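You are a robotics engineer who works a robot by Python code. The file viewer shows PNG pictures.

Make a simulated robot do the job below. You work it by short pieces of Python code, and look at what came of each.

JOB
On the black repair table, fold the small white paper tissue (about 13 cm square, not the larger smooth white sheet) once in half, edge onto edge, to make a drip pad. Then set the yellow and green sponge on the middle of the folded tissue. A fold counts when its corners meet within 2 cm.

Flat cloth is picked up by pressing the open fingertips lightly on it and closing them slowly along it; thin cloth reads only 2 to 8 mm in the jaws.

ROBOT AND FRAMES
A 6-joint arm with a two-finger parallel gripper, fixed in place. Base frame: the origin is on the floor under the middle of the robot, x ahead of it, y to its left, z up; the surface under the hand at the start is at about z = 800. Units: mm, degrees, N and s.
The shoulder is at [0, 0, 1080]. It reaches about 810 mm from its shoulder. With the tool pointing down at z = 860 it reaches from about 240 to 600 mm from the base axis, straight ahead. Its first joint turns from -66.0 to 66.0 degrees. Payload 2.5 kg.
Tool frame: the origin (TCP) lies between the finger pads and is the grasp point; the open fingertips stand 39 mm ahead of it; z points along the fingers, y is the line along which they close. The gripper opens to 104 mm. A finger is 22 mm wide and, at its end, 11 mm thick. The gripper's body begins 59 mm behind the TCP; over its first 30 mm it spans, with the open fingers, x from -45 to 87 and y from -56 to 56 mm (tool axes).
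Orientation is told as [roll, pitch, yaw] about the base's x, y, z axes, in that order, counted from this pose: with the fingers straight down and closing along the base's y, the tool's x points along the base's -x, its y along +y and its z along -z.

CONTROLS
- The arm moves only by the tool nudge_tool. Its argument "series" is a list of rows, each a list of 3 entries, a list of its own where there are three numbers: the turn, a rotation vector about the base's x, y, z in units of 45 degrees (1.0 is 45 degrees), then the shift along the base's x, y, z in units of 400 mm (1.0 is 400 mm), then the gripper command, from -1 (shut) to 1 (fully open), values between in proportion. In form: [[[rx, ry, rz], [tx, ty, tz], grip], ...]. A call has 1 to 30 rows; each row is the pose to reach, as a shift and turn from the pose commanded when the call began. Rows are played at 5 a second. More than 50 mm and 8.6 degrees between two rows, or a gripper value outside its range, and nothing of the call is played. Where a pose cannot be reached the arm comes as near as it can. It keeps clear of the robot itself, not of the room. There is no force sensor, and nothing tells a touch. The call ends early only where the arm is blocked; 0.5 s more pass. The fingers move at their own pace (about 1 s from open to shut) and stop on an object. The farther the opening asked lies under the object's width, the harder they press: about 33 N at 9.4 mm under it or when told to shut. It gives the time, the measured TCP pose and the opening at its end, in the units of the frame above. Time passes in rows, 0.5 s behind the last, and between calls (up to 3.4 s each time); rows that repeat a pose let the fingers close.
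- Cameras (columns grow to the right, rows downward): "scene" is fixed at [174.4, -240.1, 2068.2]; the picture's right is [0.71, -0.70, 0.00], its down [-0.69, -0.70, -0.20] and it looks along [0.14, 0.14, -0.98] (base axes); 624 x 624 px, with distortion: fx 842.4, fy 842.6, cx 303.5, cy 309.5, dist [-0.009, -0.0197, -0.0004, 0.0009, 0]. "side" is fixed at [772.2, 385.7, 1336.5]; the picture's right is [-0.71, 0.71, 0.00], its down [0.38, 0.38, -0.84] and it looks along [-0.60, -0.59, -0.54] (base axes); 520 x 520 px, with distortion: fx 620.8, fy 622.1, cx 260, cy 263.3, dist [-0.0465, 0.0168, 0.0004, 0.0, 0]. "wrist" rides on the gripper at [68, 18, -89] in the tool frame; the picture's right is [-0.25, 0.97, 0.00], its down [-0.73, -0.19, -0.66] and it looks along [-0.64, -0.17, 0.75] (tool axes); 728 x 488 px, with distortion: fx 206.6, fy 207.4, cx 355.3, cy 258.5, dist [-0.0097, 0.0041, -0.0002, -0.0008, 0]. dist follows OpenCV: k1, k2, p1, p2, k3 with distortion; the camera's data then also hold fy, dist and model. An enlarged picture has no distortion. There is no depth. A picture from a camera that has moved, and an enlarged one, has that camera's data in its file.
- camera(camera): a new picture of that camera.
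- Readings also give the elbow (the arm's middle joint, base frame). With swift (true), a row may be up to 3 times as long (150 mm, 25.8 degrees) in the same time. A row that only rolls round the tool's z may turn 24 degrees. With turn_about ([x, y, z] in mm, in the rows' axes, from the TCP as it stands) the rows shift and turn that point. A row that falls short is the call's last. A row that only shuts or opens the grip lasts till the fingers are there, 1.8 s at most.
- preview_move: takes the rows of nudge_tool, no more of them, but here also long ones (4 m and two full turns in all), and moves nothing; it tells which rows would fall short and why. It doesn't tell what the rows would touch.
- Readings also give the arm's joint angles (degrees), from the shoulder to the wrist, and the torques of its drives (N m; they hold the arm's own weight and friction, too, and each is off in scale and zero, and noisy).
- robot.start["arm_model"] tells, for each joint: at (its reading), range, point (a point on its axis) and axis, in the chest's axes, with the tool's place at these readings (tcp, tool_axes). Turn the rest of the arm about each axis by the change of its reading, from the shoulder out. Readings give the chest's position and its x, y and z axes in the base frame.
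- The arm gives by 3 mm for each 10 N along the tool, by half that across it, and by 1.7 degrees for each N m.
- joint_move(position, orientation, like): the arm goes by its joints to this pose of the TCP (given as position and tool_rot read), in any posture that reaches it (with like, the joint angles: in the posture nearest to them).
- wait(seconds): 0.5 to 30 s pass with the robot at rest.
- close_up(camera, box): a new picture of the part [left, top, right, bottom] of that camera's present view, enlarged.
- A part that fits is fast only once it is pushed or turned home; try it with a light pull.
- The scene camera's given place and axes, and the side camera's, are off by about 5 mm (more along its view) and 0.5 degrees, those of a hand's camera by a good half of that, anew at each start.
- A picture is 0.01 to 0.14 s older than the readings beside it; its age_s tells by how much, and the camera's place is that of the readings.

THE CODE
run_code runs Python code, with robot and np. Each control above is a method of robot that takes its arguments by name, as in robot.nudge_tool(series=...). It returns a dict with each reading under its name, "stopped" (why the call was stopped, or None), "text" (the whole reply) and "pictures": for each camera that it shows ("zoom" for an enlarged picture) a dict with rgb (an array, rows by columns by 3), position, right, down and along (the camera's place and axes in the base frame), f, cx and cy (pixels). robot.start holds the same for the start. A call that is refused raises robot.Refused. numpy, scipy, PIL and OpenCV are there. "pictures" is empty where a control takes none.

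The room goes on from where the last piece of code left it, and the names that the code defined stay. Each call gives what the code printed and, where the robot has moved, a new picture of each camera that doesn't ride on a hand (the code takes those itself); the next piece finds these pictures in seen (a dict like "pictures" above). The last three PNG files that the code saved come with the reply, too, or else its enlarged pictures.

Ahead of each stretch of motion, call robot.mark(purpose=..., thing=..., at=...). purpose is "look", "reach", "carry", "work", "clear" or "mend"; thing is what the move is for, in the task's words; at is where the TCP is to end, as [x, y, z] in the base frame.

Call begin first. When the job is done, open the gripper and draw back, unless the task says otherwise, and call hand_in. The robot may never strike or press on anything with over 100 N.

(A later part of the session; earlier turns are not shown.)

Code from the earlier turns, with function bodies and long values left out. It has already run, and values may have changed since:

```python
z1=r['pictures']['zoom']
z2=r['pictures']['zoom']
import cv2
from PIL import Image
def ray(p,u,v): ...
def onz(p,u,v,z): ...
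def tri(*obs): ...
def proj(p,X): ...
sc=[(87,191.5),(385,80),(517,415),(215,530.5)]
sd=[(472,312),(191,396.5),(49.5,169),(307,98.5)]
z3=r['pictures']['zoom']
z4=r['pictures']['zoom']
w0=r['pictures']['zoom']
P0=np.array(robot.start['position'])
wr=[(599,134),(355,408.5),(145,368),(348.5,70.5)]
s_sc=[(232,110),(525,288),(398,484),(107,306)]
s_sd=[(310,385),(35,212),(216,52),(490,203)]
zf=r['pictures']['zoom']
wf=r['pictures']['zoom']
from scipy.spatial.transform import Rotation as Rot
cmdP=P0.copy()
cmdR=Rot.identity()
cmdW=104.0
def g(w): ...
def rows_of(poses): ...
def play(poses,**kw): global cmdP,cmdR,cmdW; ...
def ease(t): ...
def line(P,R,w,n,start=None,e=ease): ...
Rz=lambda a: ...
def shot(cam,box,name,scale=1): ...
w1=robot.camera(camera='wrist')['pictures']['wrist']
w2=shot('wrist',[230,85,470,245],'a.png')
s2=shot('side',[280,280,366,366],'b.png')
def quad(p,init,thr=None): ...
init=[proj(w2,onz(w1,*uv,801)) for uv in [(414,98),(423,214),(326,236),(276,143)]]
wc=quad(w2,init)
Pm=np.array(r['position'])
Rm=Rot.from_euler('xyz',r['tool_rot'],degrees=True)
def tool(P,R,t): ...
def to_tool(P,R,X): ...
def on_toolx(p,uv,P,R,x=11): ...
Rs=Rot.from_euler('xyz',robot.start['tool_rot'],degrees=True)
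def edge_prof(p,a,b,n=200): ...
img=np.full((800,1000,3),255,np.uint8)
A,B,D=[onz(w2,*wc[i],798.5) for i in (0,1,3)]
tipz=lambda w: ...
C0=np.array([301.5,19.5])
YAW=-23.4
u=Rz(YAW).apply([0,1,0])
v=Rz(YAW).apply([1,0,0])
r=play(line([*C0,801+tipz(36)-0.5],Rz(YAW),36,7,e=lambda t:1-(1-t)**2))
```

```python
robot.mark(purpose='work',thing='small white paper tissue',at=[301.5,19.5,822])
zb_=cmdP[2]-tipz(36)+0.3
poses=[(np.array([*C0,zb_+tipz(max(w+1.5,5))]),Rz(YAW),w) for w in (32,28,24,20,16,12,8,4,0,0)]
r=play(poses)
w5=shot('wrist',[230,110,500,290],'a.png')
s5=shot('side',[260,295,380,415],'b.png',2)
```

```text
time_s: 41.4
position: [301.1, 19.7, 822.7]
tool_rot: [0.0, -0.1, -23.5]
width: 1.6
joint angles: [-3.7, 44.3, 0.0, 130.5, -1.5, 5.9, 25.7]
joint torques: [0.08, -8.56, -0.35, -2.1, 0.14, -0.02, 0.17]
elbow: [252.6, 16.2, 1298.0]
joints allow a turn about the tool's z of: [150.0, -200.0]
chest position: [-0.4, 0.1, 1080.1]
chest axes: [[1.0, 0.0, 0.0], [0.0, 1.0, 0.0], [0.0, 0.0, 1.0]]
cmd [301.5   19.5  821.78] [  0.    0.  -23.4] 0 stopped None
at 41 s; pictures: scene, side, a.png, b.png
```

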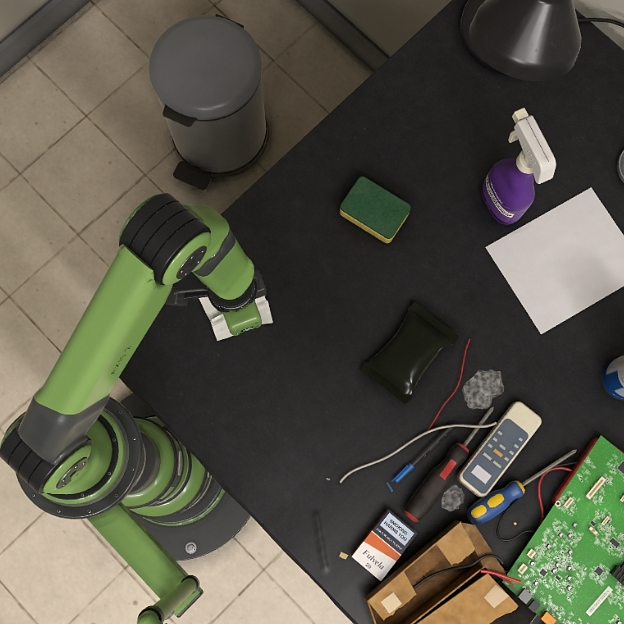

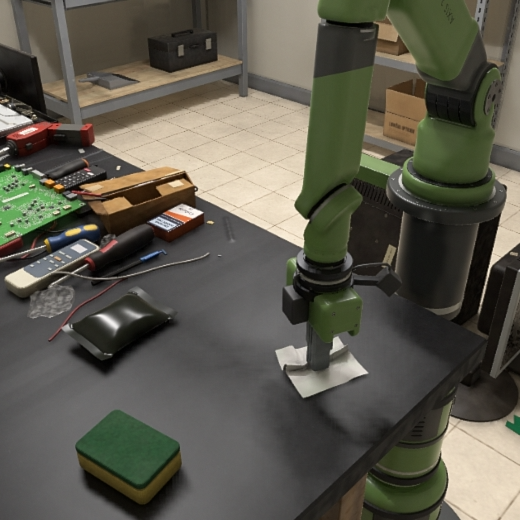

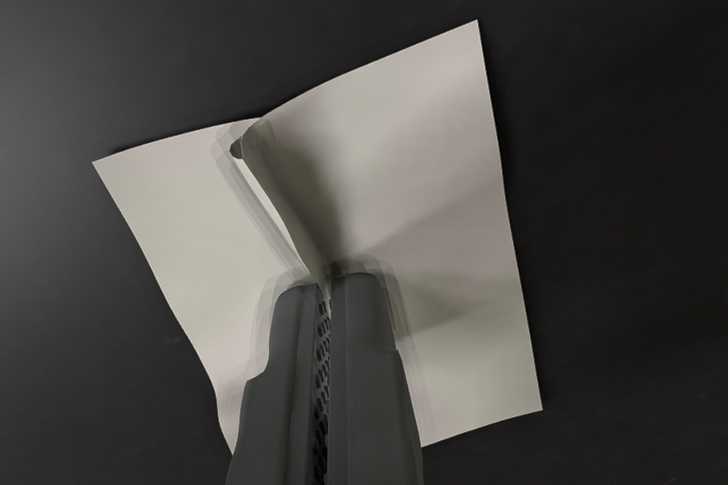

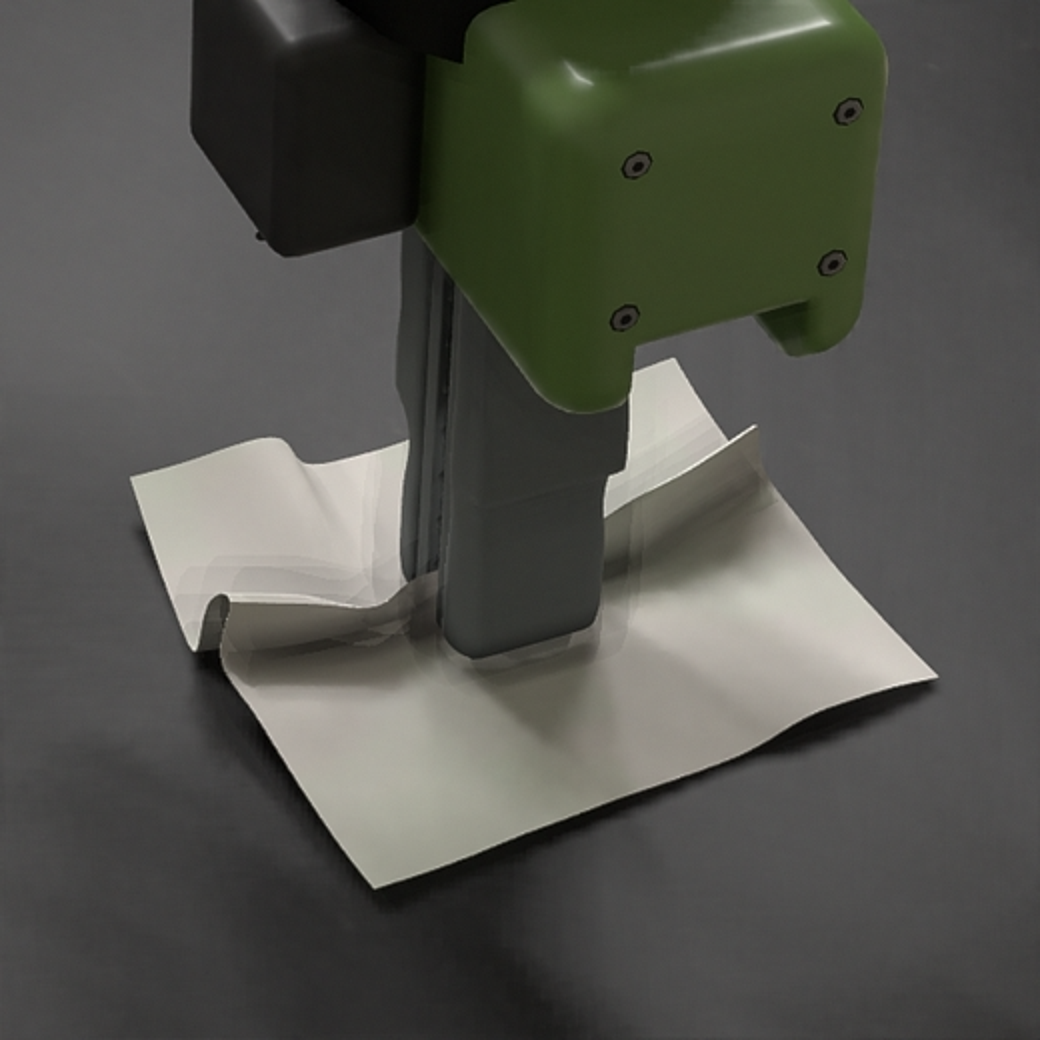

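```python
def uvz(X): 
    d=np.array(X)-np.array([*C0,0]); return np.array([d@v,d@u,X[2]])
for n,a,b in [('A',(477,19),(938,677)),('B',(542,410),(374,888)),('D',(92,162),(675,358))]:
    X,e=tri((w5,*a),(s5,b[0]/2,b[1]/2)); print(n,uvz(X),np.round(e,1),uvz(onz(s5,b[0]/2,b[1]/2,801)))
print('C',uvz(onz(s5,131/2,477/2,801)))
for n,b in zip('ABCD',sd): print('before',n,uvz(onz(z2,*b,801)))
print('ridge end',uvz(tri((w5,233,147),(s5,755/2,425/2))[0]))
sc5=shot('scene',[185,270,285,370],'a.png')
# reach check for the tilted laying-down pose
def tilt(a): return Rot.from_rotvec(v*np.radians(a))*Rz(YAW)
print(tilt(45).apply([0,0,1]),u)
def tcp_from_tip(tip,R,w=2): return np.array(tip)+R.apply([0,0,tipz(w)])
for a,s in ((45,-45),(-45,45)):
    R=tilt(a); pp=[(cmdP+[0,0,55],Rz(YAW),0),(tcp_from_tip(np.array([*C0,812])+u*s,R),R,0)]
    print(a,robot.preview_move(series=rows_of(pp))['text'])
```

```text
A [-51.14  37.75 803.44] [1.1 1.1] [-53.52  36.18 801.  ]
B [ 40.97  45.69 802.51] [0. 0.] [ 40.29  44.3  801.  ]
D [-47.05 -32.8  808.97] [0.7 0.7] [-51.94 -42.12 801.  ]
C [ 37.95 -47.55 801.  ]
before A [-50.13  53.86 801.  ]
before B [ 45.37  54.1  801.  ]
before C [ 45.29 -56.52 801.  ]
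before D [-50.92 -58.01 801.  ]
ridge end [-45.17  -5.15 818.09]
[-0.28 -0.65  0.71] [0.4  0.92 0.  ]
45 every row is in reach
-45 every row is in reach
at 41 s; pictures: scene, side, a.png
```

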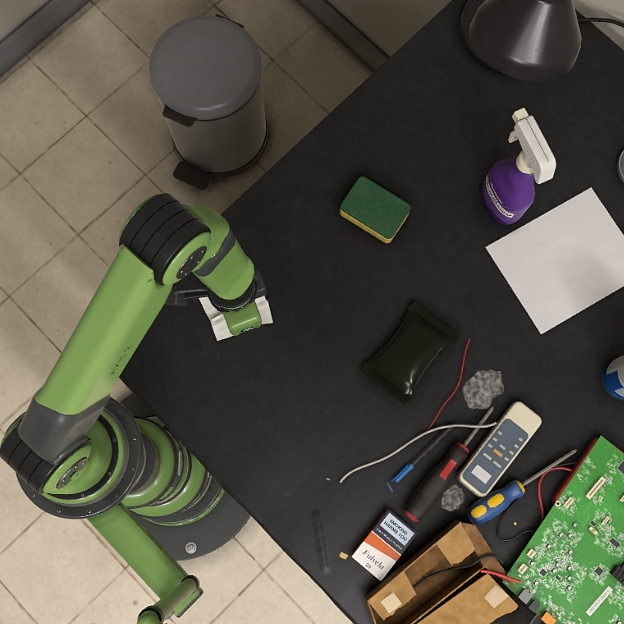

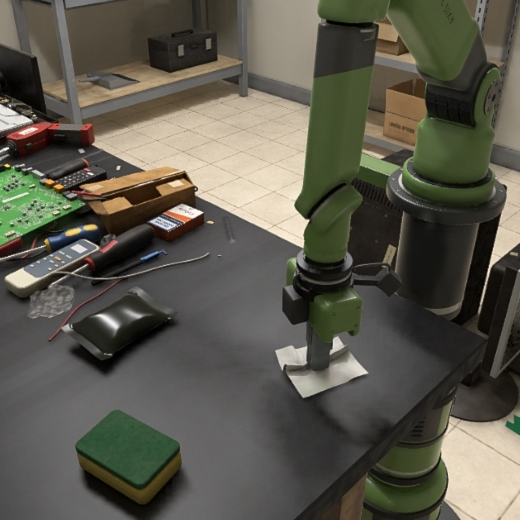

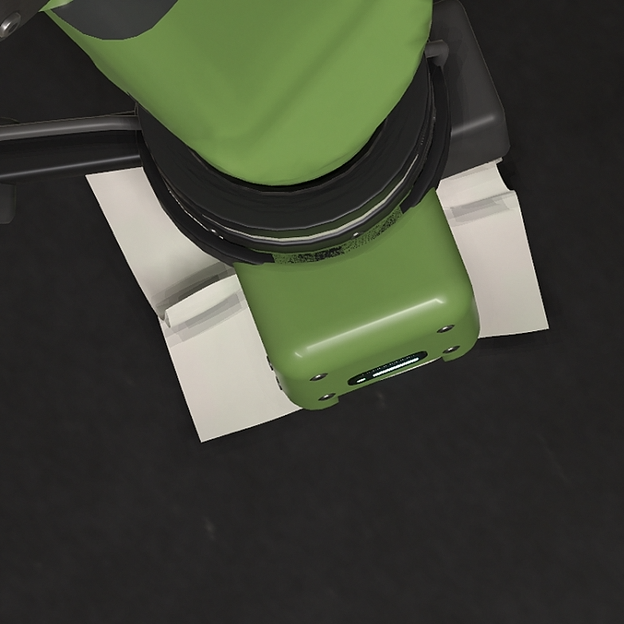

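```python
robot.mark(purpose='work',thing='small white paper tissue',at=[301.5,19.5,877])
r=play(line([*C0,877],Rz(YAW),0,8))
w6=shot('wrist',[230,110,500,290],'a.png')
s6=shot('side',[260,285,380,405],'b.png',2)
sc6=shot('scene',[185,260,295,370],'c.png')
```

```text
time_s: 43.4
position: [300.6, 19.3, 876.4]
tool_rot: [0.0, 0.0, -23.5]
width: 1.6
joint angles: [-3.6, 33.7, 0.0, 131.5, -4.3, 17.1, 22.8]
joint torques: [0.36, -8.57, -0.24, -3.77, 0.08, 0.02, 0.24]
elbow: [207.1, 11.5, 1339.1]
joints allow a turn about the tool's z of: [150.0, -190.0]
chest position: [-0.4, 0.1, 1080.1]
chest axes: [[1.0, 0.0, 0.0], [0.0, 1.0, 0.0], [0.0, 0.0, 1.0]]
cmd [301.5  19.5 877. ] [  0.    0.  -23.4] 0.0 stopped None
at 43 s; pictures: scene, side, a.png, b.png, c.png
```

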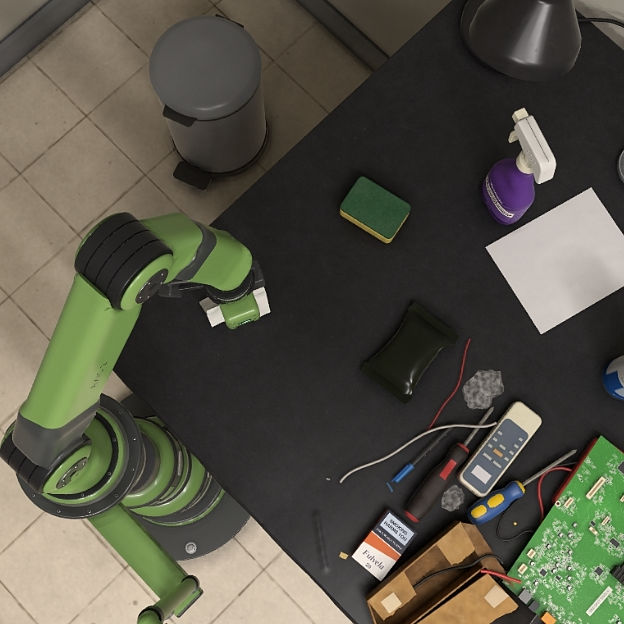

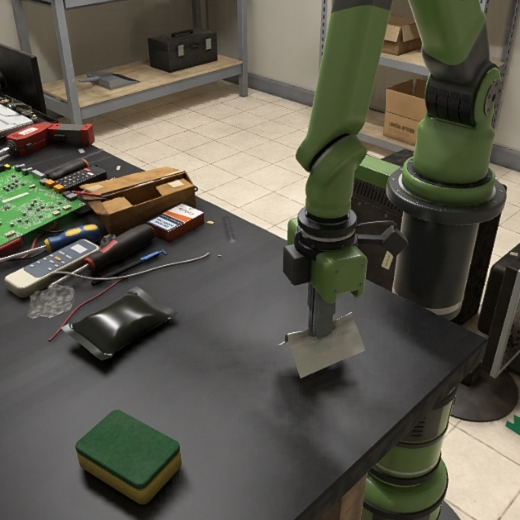

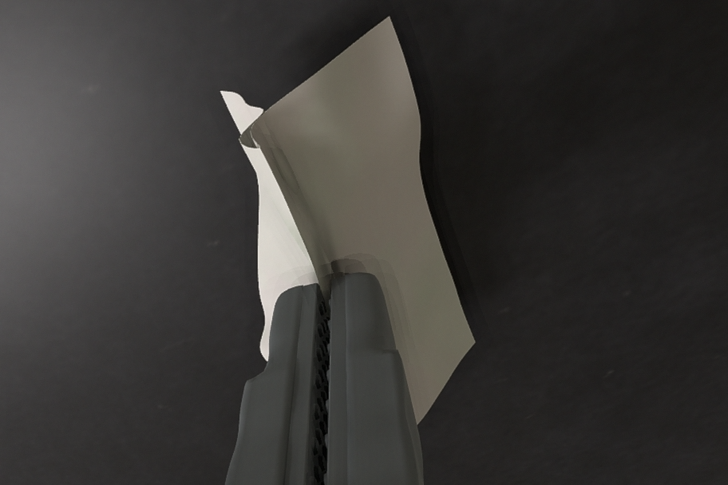

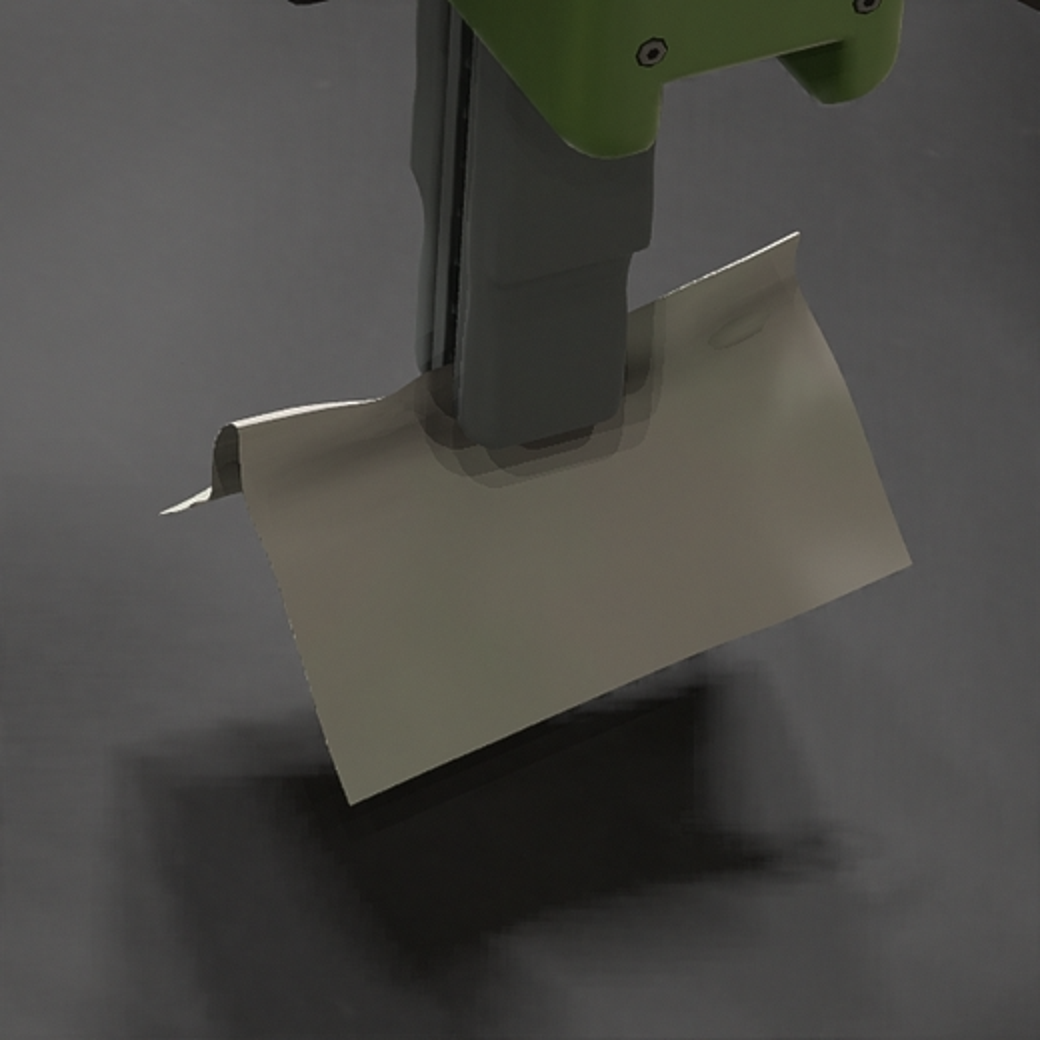

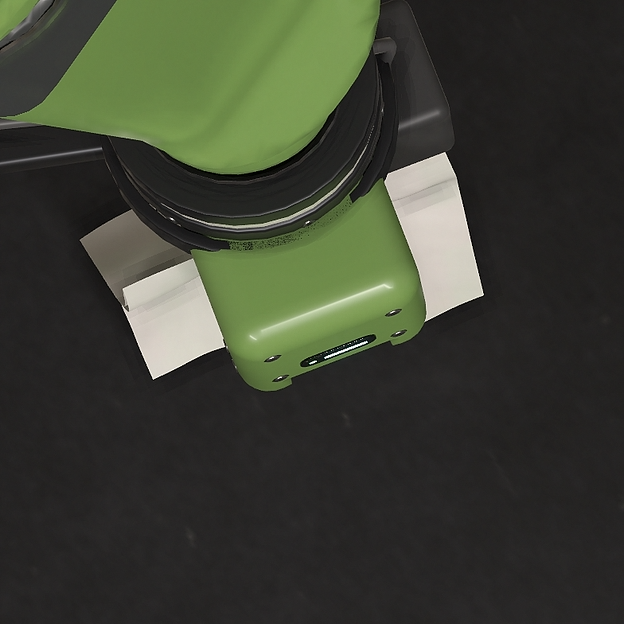

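```python
# offset of the scene camera, from the flat tissue's corners at the start
true0=[A,B,B+D-A,D]
off=np.mean([onz(z1,*a,801)-np.array([t[0],t[1],801]) for a,t in zip(sc,true0)],axis=0); print('scene off',off)
def fix(p):
    q=dict(p); q['position']=np.array(p['position'])-off; return q
f6=fix(sc6)
for n,obs in [('A',[(w6,389,16),(s6,912/2,564/2),(f6,80,240)]),('B',[(w6,475,343),(s6,350/2,805/2)]),('D',[(w6,220,91),(f6,154,379)]),('C',[(s6,160/2,514/2),(f6,484,295)]),
   ('ridge -v',[(w6,240,139),(s6,799/2,232/2),(f6,124,288)]),('ridge +v',[(s6,230/2,424/2),(f6,455,178)])]:
    X,e=tri(*obs); print(n,uvz(X),np.round(e,1))
w7=shot('wrist',[285,105,405,225],'a.png',1.5)
s7=shot('side',[265,300,351,386],'b.png',2)
```

```text
scene off [-16.95  -2.85   0.  ]
A [-52.28  23.96 829.07] [0.6 0.9 1.4]
B [ 39.15  33.63 822.29] [0.7 0.7]
D [-46.39 -16.8  816.83] [0.5 0.5]
C [ 42.89 -28.48 827.21] [1. 1.]
ridge -v [-45.72  -3.47 870.99] [2.3 0.6 2.8]
ridge +v [ 44.6   -3.76 863.31] [2. 2.]
at 43 s; pictures: a.png, b.png
```

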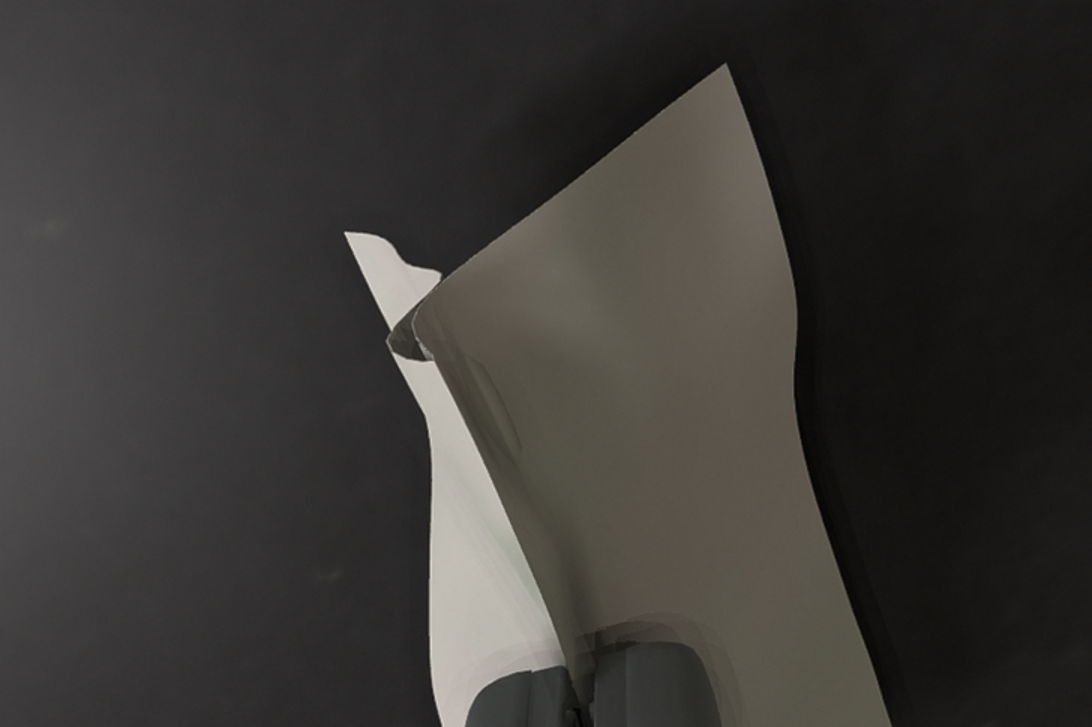

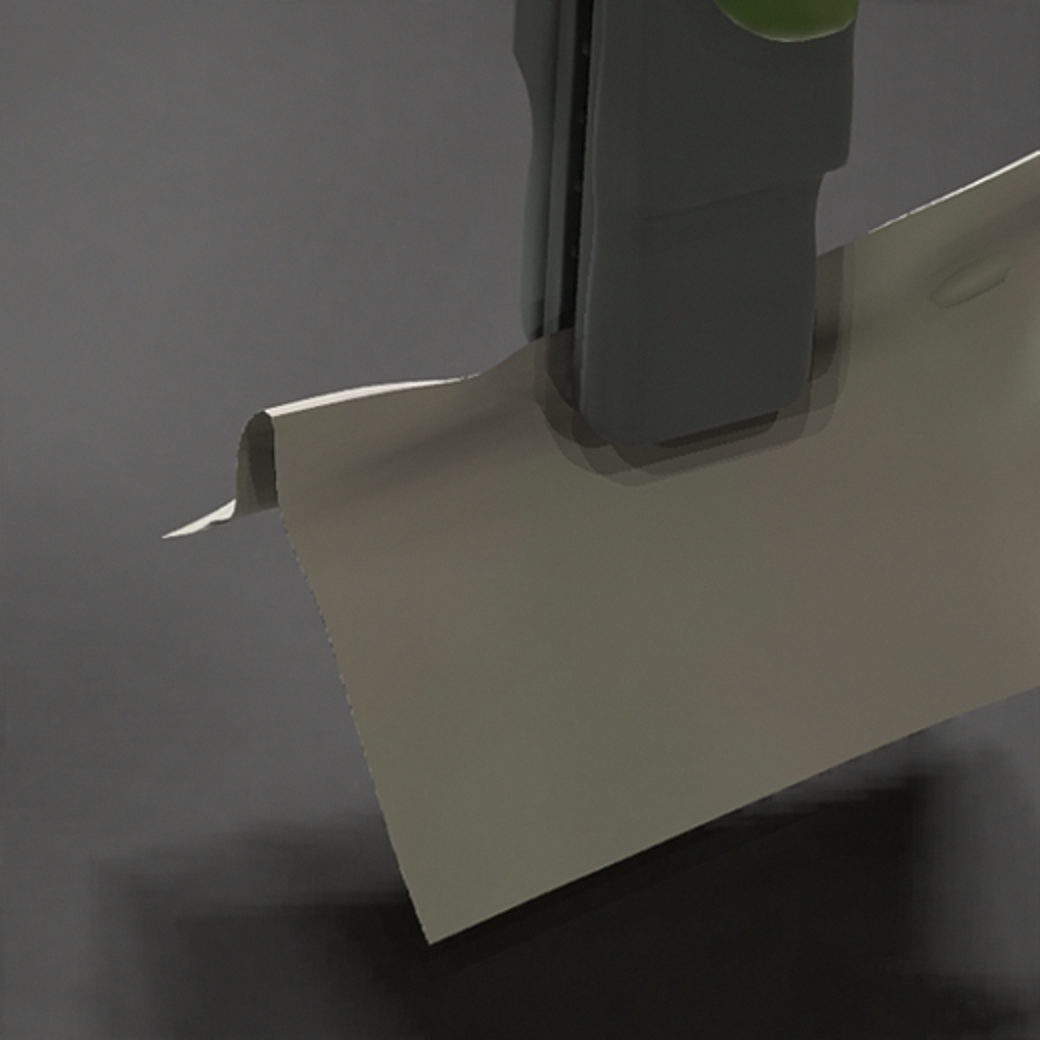

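```python
def tip_pose(uu,z,a,w=0,wt=2,vv=0):
    R=tilt(a); return (tcp_from_tip(np.array([*C0,z])+u*uu+v*vv,R,wt),R,w)
z0=877-tipz(2)
n=11
poses=[tip_pose(30*ease(k/n),z0+(853-z0)*ease(k/n),50*ease(k/n)) for k in range(1,n+1)]
nxt=[tip_pose(30-60*k/6,853-40*k/6,50) for k in range(1,7)]
pv=robot.preview_move(series=rows_of(poses+nxt)); print(pv['text'])
for t in ([-20,56,-59],[20,56,-59],[-20,56,-50]): print(proj(s6,tool(cmdP,cmdR,t))*2)
if 'every row is in reach' in pv['text']:
    robot.mark(purpose='work',thing='small white paper tissue',at=[float(x) for x in nxt[-1][0]])
    r=play(poses)
    w8=shot('wrist',[230,110,500,290],'a.png')
    s8=shot('side',[260,285,400,425],'b.png',2)
    sc8=shot('scene',[175,240,305,370],'c.png')
```

```text
every row is in reach
[603.79 205.67]
[886.87 135.08]
[599.39 263.4 ]
time_s: 46.1
position: [305.9, 32.7, 866.5]
tool_rot: [50.1, -0.1, -23.6]
width: 1.6
joint angles: [25.2, 50.0, 0.0, 136.3, 78.1, 58.6, -114.0]
joint torques: [-0.25, -8.58, -0.15, -1.85, -0.07, 0.6, 0.29]
elbow: [244.9, -116.5, 1271.6]
joints allow a turn about the tool's z of: [280.0, -60.0]
chest position: [-0.4, 0.1, 1080.1]
chest axes: [[1.0, 0.0, 0.0], [0.0, 1.0, 0.0], [0.0, 0.0, 1.0]]
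cmd [307.2   32.67 866.14] [ 50.    0.  -23.4] 0 stopped None
at 46 s; pictures: scene, side, a.png, b.png, c.png
```

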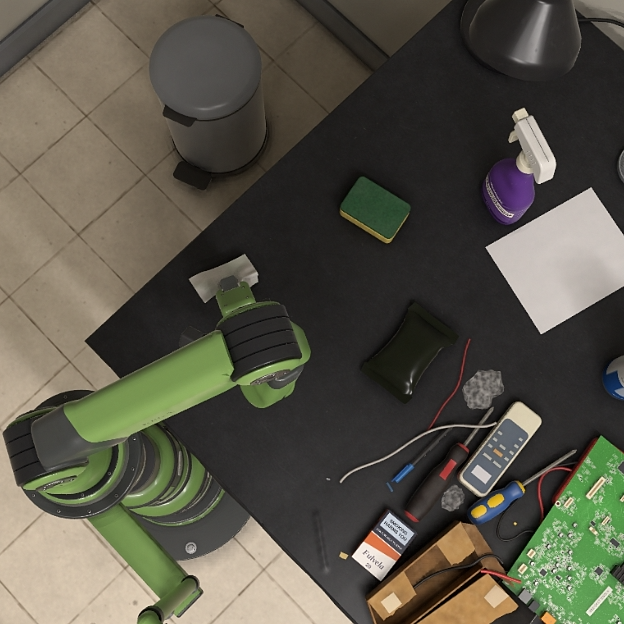

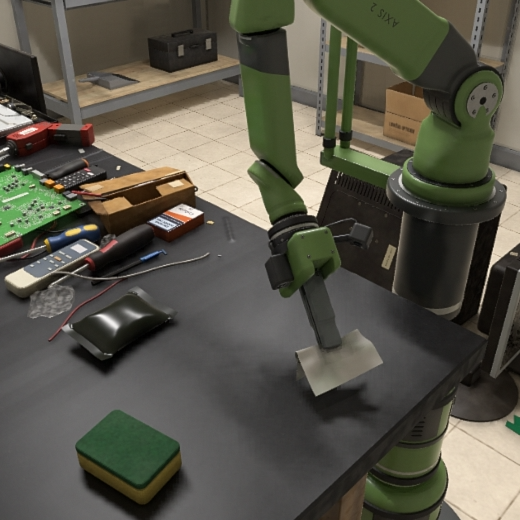

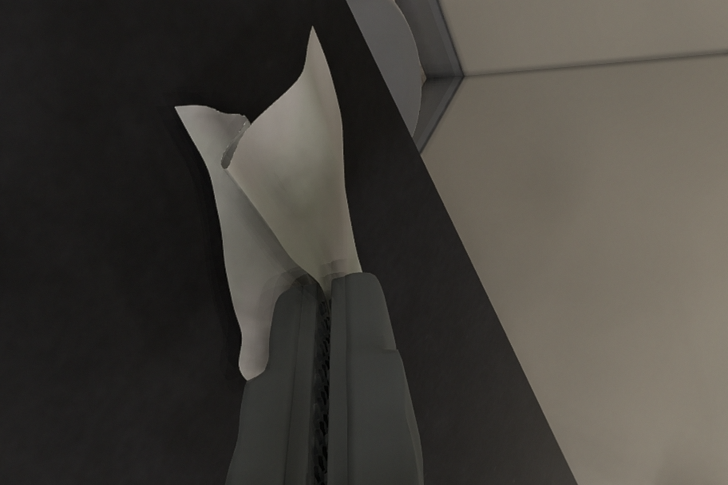

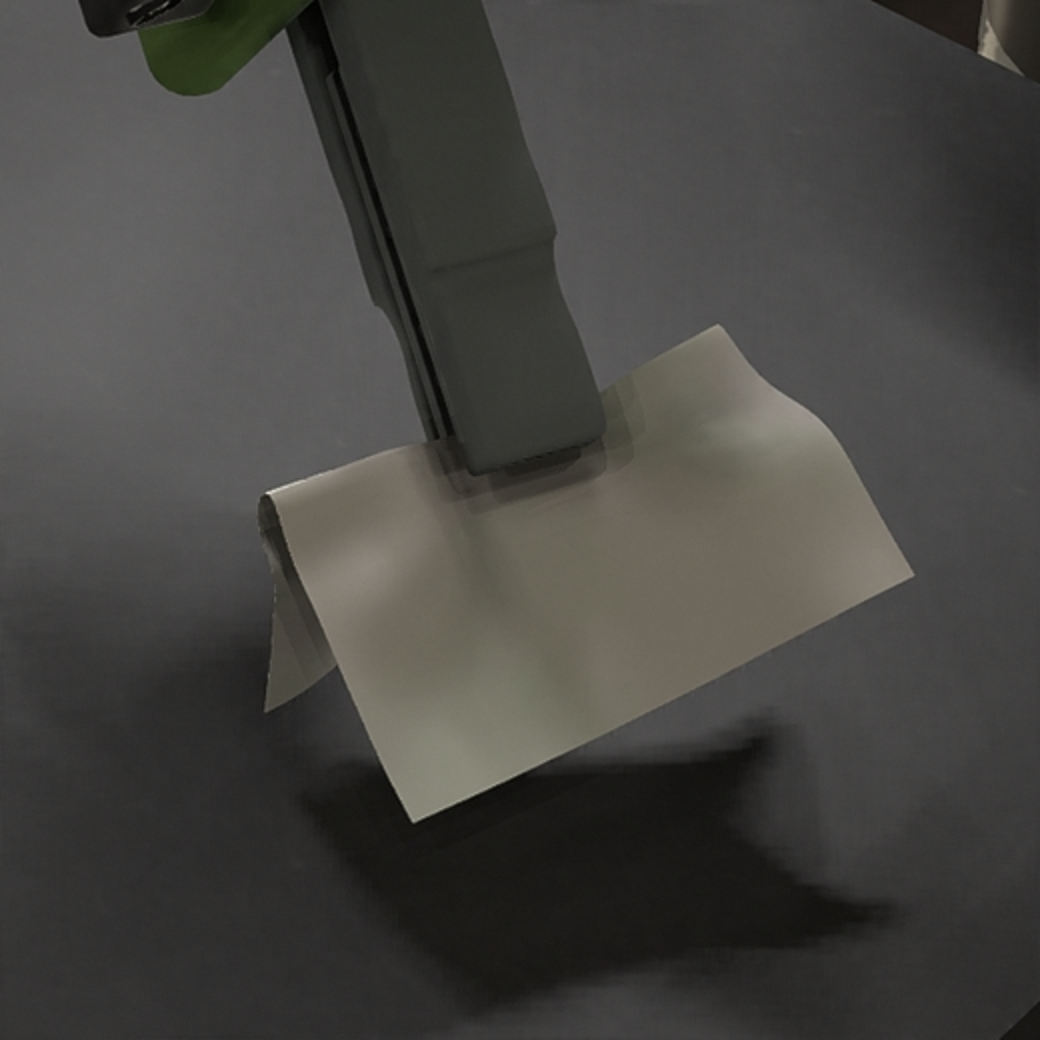

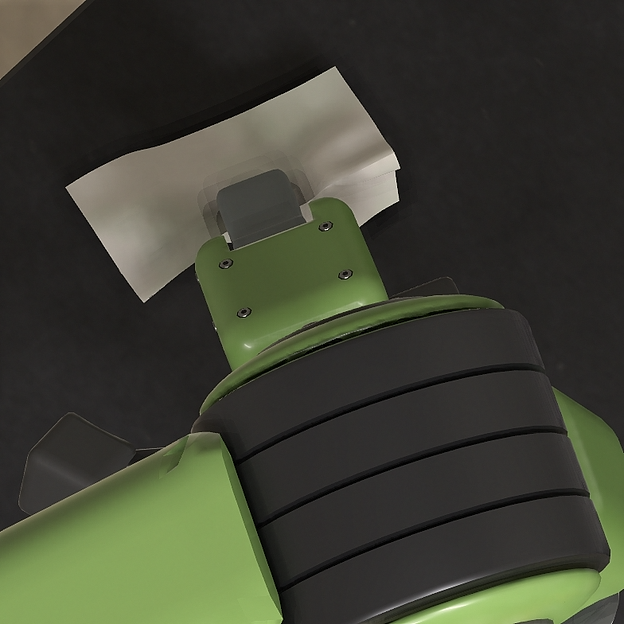

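```python
f8=fix(sc8)
for n,obs in [('A',[(w8,313,26),(s8,914/2,575/2),(f8,65,187)]),('B',[(s8,413/2,823/2),(f8,335,67)]),('C',[(s8,264/2,713/2),(f8,397,200)]),('C',[(s8,264/2,713/2),(w8,246,379)]),
   ('ridge -v',[(w8,223,165),(s8,718/2,324/2),(f8,143,302)]),('ridge +v',[(s8,265/2,495/2),(f8,399,165)])]:
    X,e=tri(*obs); print(n,uvz(X),np.round(e,1))
for z in (802,806,810,814): print('D if z',uvz(onz(w8,175,106,z)))
```

```text
A [-53.99  60.56 838.44] [0.9 1.5 0.5]
B [ 38.5   70.1  826.66] [0.7 0.7]
C [ 42.57  25.73 811.91] [0.4 0.4]
C [ 35.86  24.1  805.35] [5.2 5.2]
ridge -v [-43.79  12.66 857.06] [0.5 1.  1.4]
ridge +v [ 44.63  24.96 858.45] [1.3 1.3]
D if z [-44.74  43.3  802.  ]
D if z [-45.47  40.75 806.  ]
D if z [-46.2  38.2 810. ]
D if z [-46.93  35.65 814.  ]
at 46 s; pictures: none, as the robot has not moved
```

```python
path=[(28,851),(22,846.5),(14,842),(5,838),(-4,833.5),(-13,828),(-21,822.5),(-28,817),(-33,813),(-35,811.5)]
poses=[tip_pose(a,b,50) for a,b in path]
print(robot.preview_move(series=rows_of(poses))['text'])
robot.mark(purpose='work',thing='small white paper tissue',at=[float(x) for x in poses[-1][0]])
r=play(poses)
w9=shot('wrist',[230,110,500,290],'a.png')
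s9=shot('side',[255,295,385,425],'b.png',2)
sc9=shot('scene',[185,255,305,375],'c.png')
```

```text
every row is in reach
time_s: 48.5
position: [281.6, -27.9, 823.1]
tool_rot: [50.0, -0.1, -23.5]
width: 1.6
joint angles: [38.5, 58.4, 0.0, 131.0, 68.1, 56.2, -117.3]
joint torques: [0.16, -9.5, -0.26, -1.25, -0.1, 0.61, 0.29]
elbow: [229.9, -185.4, 1227.0]
joints allow a turn about the tool's z of: [290.0, -50.0]
chest position: [-0.4, 0.1, 1080.1]
chest axes: [[1.0, 0.0, 0.0], [0.0, 1.0, 0.0], [0.0, 0.0, 1.0]]
cmd [281.38 -26.99 824.64] [ 50.    0.  -23.4] 0 stopped None
at 50 s; pictures: scene, side, a.png, b.png, c.png
```

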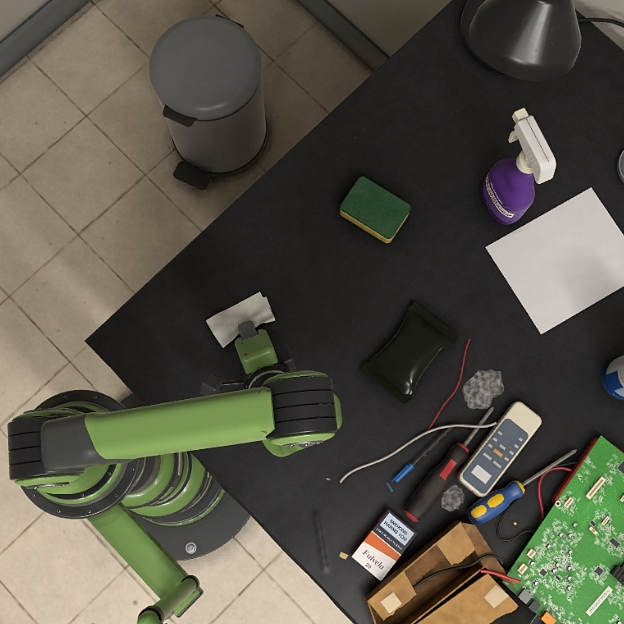

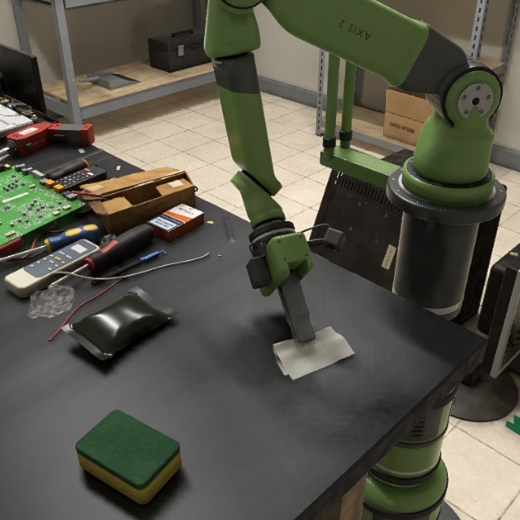

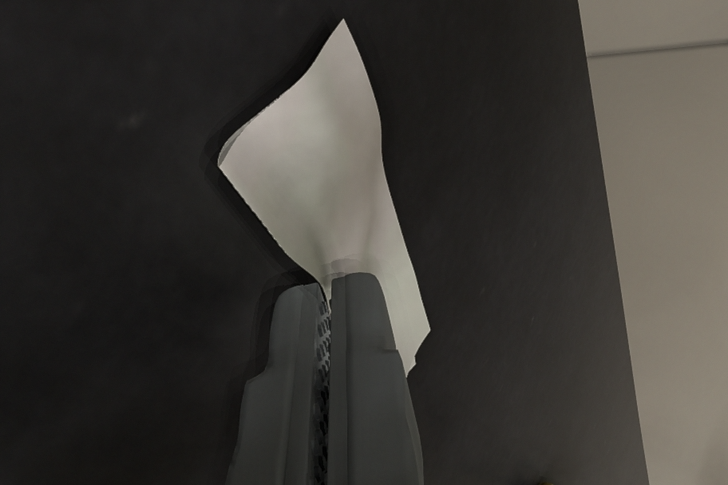

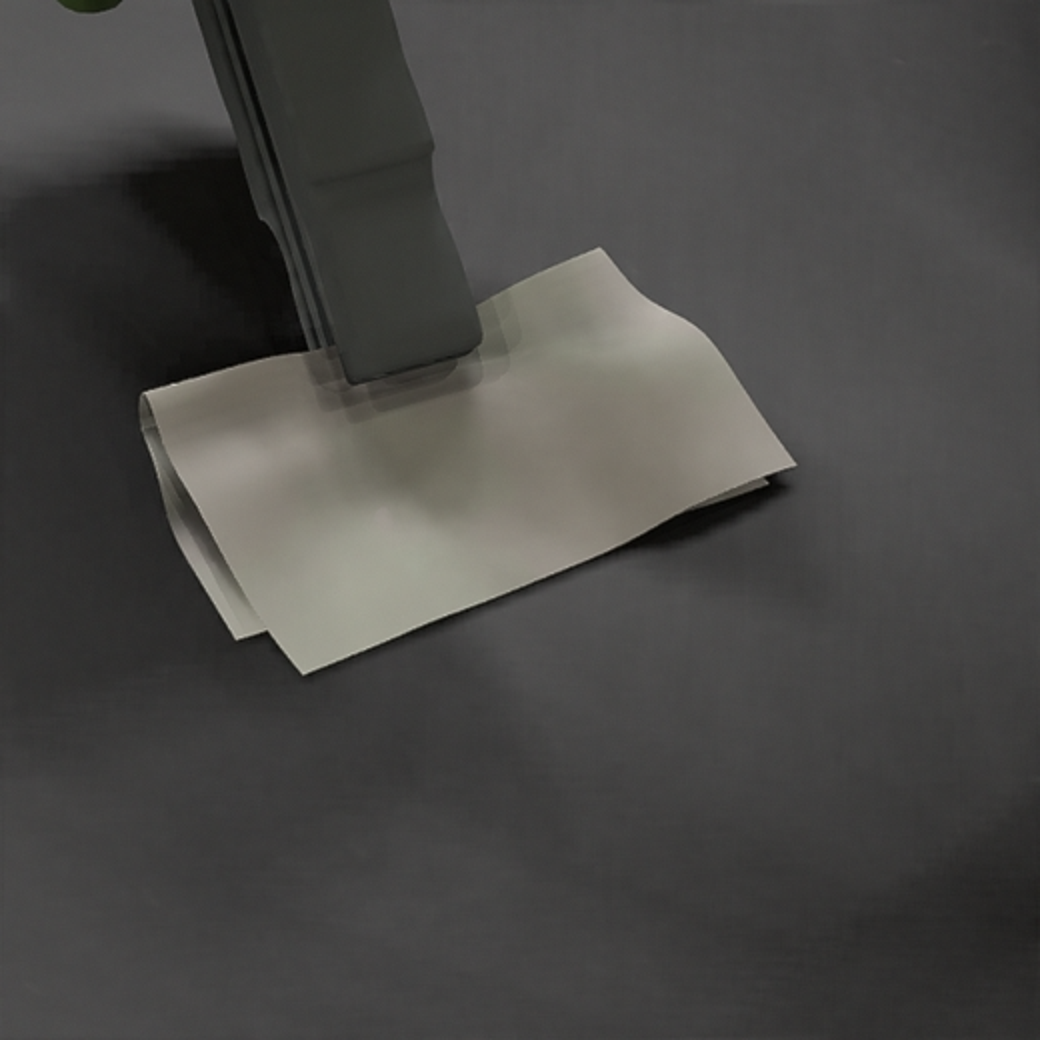

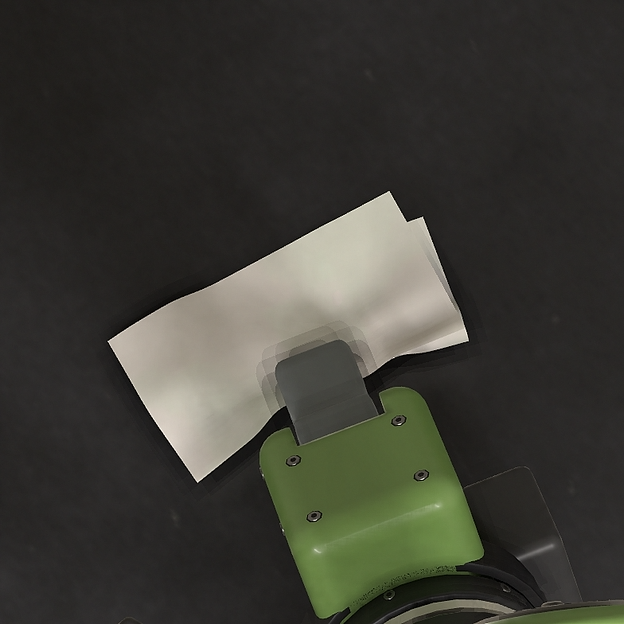

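```python
R=cmdR; ty=R.apply([0,1,0]); tb=R.apply([0,0,1])   # tb: back along the fingers
Pr=cmdP.copy()
def opened(w): return Pr+ty*(w-1.6)/2+tb*0.182*(w-1.6)
poses=[(opened(6),R,6),(opened(11),R,11),(opened(16),R,16),(opened(16),R,16)]
for du,dz in [(3,0),(8,0.5),(15,2),(23,6),(30,14),(35,24),(37,32)]:
    poses.append((opened(16)-u*du+[0,0,dz],R,16))
print(robot.preview_move(series=rows_of(poses))['text'])
robot.mark(purpose='clear',thing='small white paper tissue',at=[float(x) for x in poses[-1][0]])
r=play(poses)
w10=shot('wrist',[260,70,500,230],'a.png')
s10=shot('side',[260,300,370,410],'b.png',2)
sc10=shot('scene',[190,265,294,369],'c.png')
```

```text
every row is in reach
time_s: 55.8
position: [267.6, -59.6, 861.9]
tool_rot: [49.8, -0.1, -23.6]
width: 15.5
joint angles: [45.2, 50.7, 0.0, 131.7, 55.2, 57.2, -108.4]
joint torques: [0.15, -8.9, -0.14, -1.74, 0.01, 0.78, 0.22]
elbow: [188.4, -194.1, 1270.0]
joints allow a turn about the tool's z of: [280.0, -60.0]
chest position: [-0.4, 0.1, 1080.1]
chest axes: [[1.0, 0.0, 0.0], [0.0, 1.0, 0.0], [0.0, 0.0, 1.0]]
cmd [267.73 -58.54 863.84] [ 50.    0.  -23.4] 16 stopped None
at 56 s; pictures: scene, side, a.png, b.png, c.png
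```

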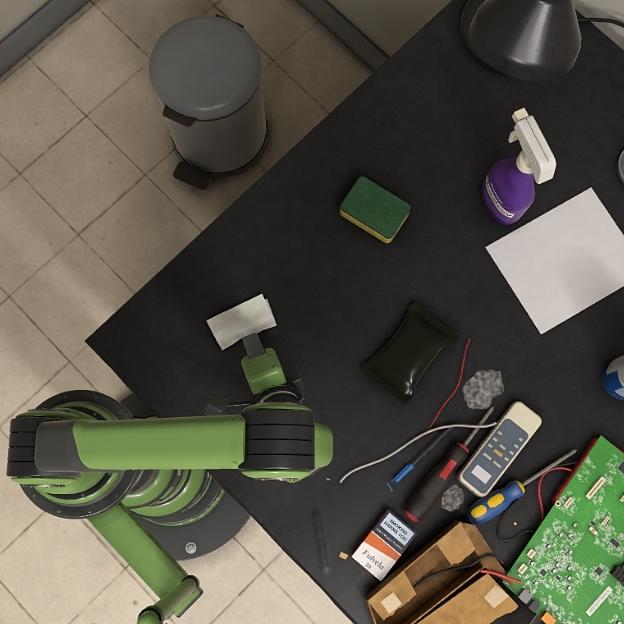

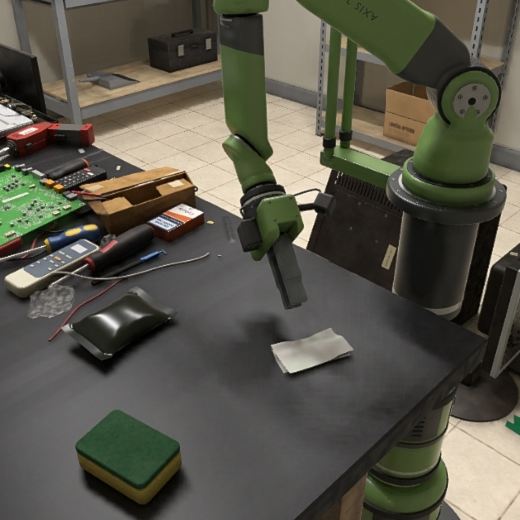

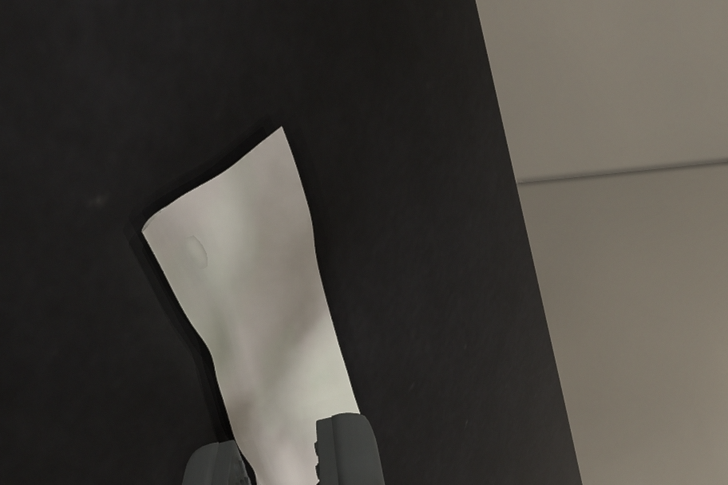

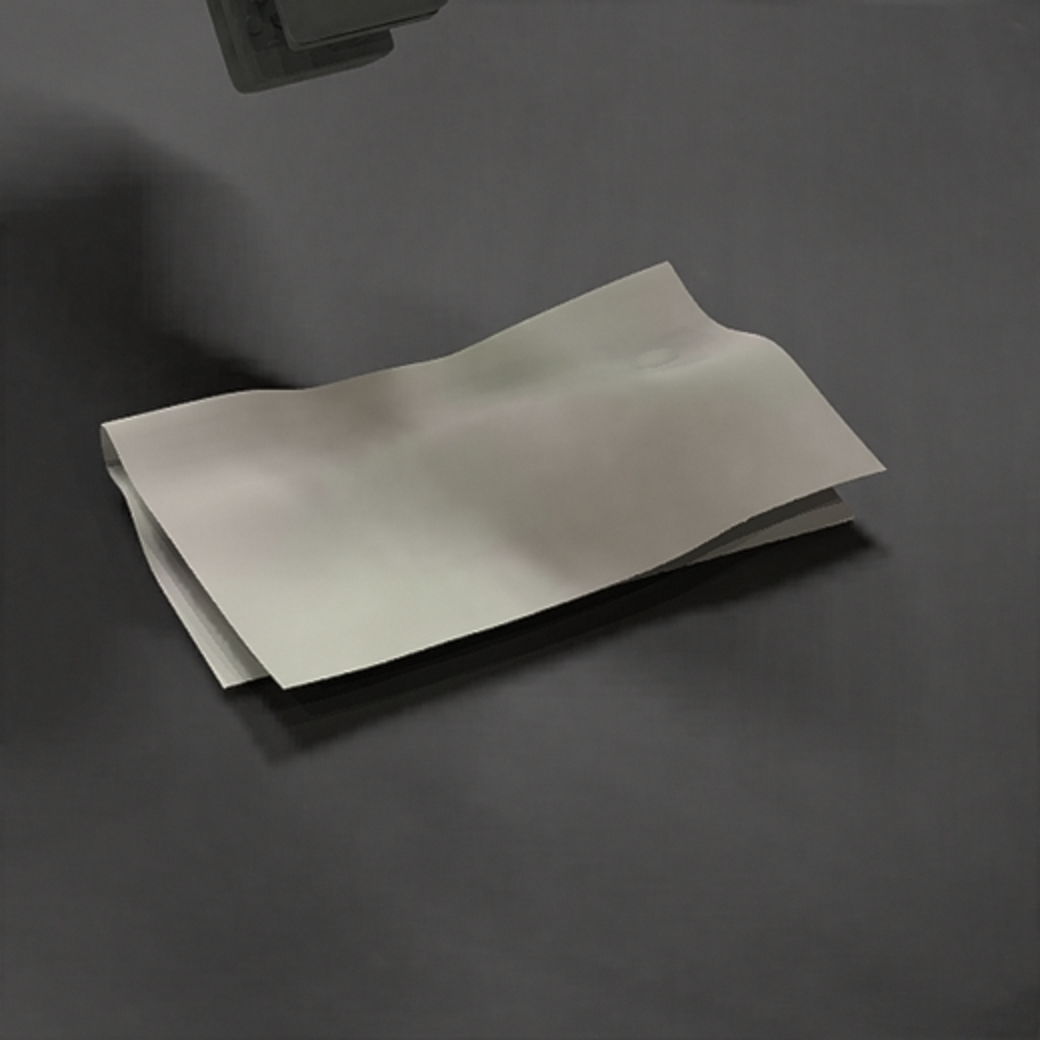

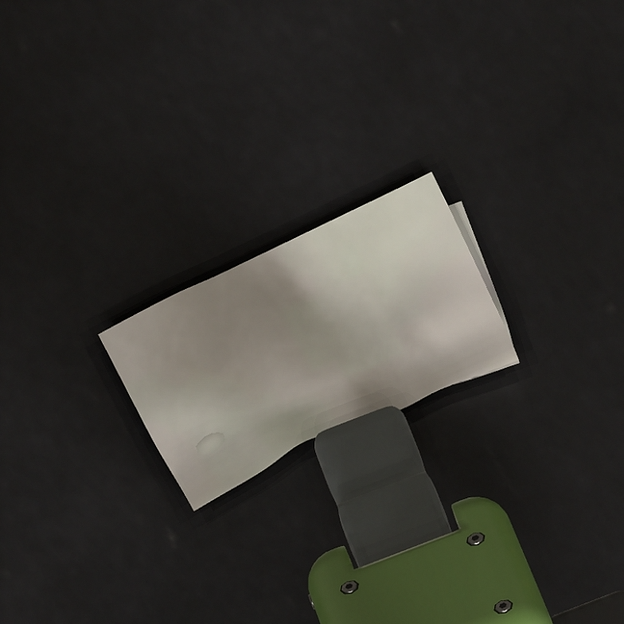

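```python
f10=fix(sc10); pts={}
for n,obs in [('A',[(w10,282,126),(s10,887/2,469/2),(f10,98,334)]),('B',[(s10,285/2,689/2),(f10,432,172)]),('C',[(s10,224/2,688/2),(f10,462,201)]),
   ('r-',[(w10,142,231),(s10,667/2,261/2),(f10,194,511)]),('r+',[(s10,102/2,425/2),(f10,519,363)])]:
    X,e=tri(*obs); pts[n]=X; print(n,X,uvz(X),np.round(e,1))
pts['D']=onz(s10,853/2,519/2,802); print('D',uvz(pts['D']))
print('gaps',np.linalg.norm(pts['A']-pts['D']),np.linalg.norm(pts['B']-pts['C']))
mid=((pts['A']+pts['D'])/2+(pts['B']+pts['C'])/2+pts['r-']+pts['r+'])/4; print('mid',mid)
ang=lambda d:np.degrees(np.arctan2(d[1],d[0]))
print(ang(pts['B']-pts['A']),ang(pts['C']-pts['D']),ang(pts['r+']-pts['r-']))
f3=fix(z3); S=[]
for a,b in zip(s_sc,s_sd):
    X,e=tri((f3,*a),(z4,*b)); S.append(X); print(X,np.round(e,1))
S=np.array(S); print(S.mean(0),[ (round(np.linalg.norm(S[i]-S[i-1]),1),round(ang(S[i]-S[i-1]),1)) for i in range(4)])
```

```text
A [253.35  37.78 809.46] [-51.45  -2.35 809.46] [1.4 1.8 0.6]
B [342.45   9.01 808.73] [ 41.75   6.64 808.73] [0.9 0.9]
C [343.38  -0.81 803.1 ] [ 46.5   -2.01 803.1 ] [0.8 0.8]
r- [239.45 -11.88 810.2 ] [-44.48 -53.44 810.2 ] [0.7 1.3 1.1]
r+ [323.53 -42.62 811.39] [ 44.89 -48.26 811.39] [0.9 0.9]
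D [-48.54  -1.72 802.  ]
gaps 8.030237373026084 11.354512593133464
mid [290.18  -3.23 808.31]
-17.891658915925525 -23.569852752570295 -20.080994985715826
[581.76  32.61 831.19] [0.9 0.9]
[601.24 -58.47 832.32] [0. 0.]
[537.57 -72.89 831.66] [0.1 0.1]
[517.35  17.97 829.31] [0.3 0.3]
[559.48 -20.19 831.12] [(np.float64(66.1), np.float64(12.8)), (np.float64(93.2), np.float64(-77.9)), (np.float64(65.3), np.float64(-167.2)), (np.float64(93.1), np.float64(102.5))]
at 56 s; pictures: none, as the robot has not moved
```

```python
def bez(ctrl,t):
    c=[np.array(x,float) for x in ctrl]
    while len(c)>1: c=[a+(b-a)*t for a,b in zip(c[:-1],c[1:])]
    return c[0]
def curve(ctrl,R,w,n,e=ease,er=None):
    rv=(R*cmdR.inv()).as_rotvec(); er=er or e
    return [(bez([cmdP]+ctrl,e(k/n)),Rot.from_rotvec(rv*er(k/n))*cmdR,cmdW+(w-cmdW)*e(k/n)) for k in range(1,n+1)]
poses=curve([[300,-60,925],[540,-22,945],[559.5,-20,895]],Rz(-77.5),90,15)
pv=robot.preview_move(series=rows_of(poses+[(np.array([559.5,-20,841]),Rz(-77.5),90)])); print(pv['text'])
if 'every row is in reach' in pv['text']:
    robot.mark(purpose='reach',thing='yellow and green sponge',at=[559.5,-20,842])
    r=play(poses)
    w11=shot('wrist',[215,90,515,290],'a.png')
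    s11=shot('side',[40,330,230,520],'b.png')
```

```text
every row is in reach
time_s: 59.5
position: [560.5, -20.7, 894.3]
tool_rot: [0.2, -0.1, -77.3]
width: 92.8
joint angles: [2.2, 63.4, 0.0, 54.1, -20.3, 73.3, 54.8]
joint torques: [0.12, -14.55, -0.21, -6.21, 0.06, 0.09, 0.23]
elbow: [308.3, -10.9, 1202.9]
joints allow a turn about the tool's z of: [110.0, -220.0]
chest position: [-0.4, 0.1, 1080.1]
chest axes: [[1.0, 0.0, 0.0], [0.0, 1.0, 0.0], [0.0, 0.0, 1.0]]
cmd [559.5 -20.  895. ] [  0.    0.  -77.5] 90.0 stopped None
at 60 s; pictures: scene, side, a.png, b.png
```

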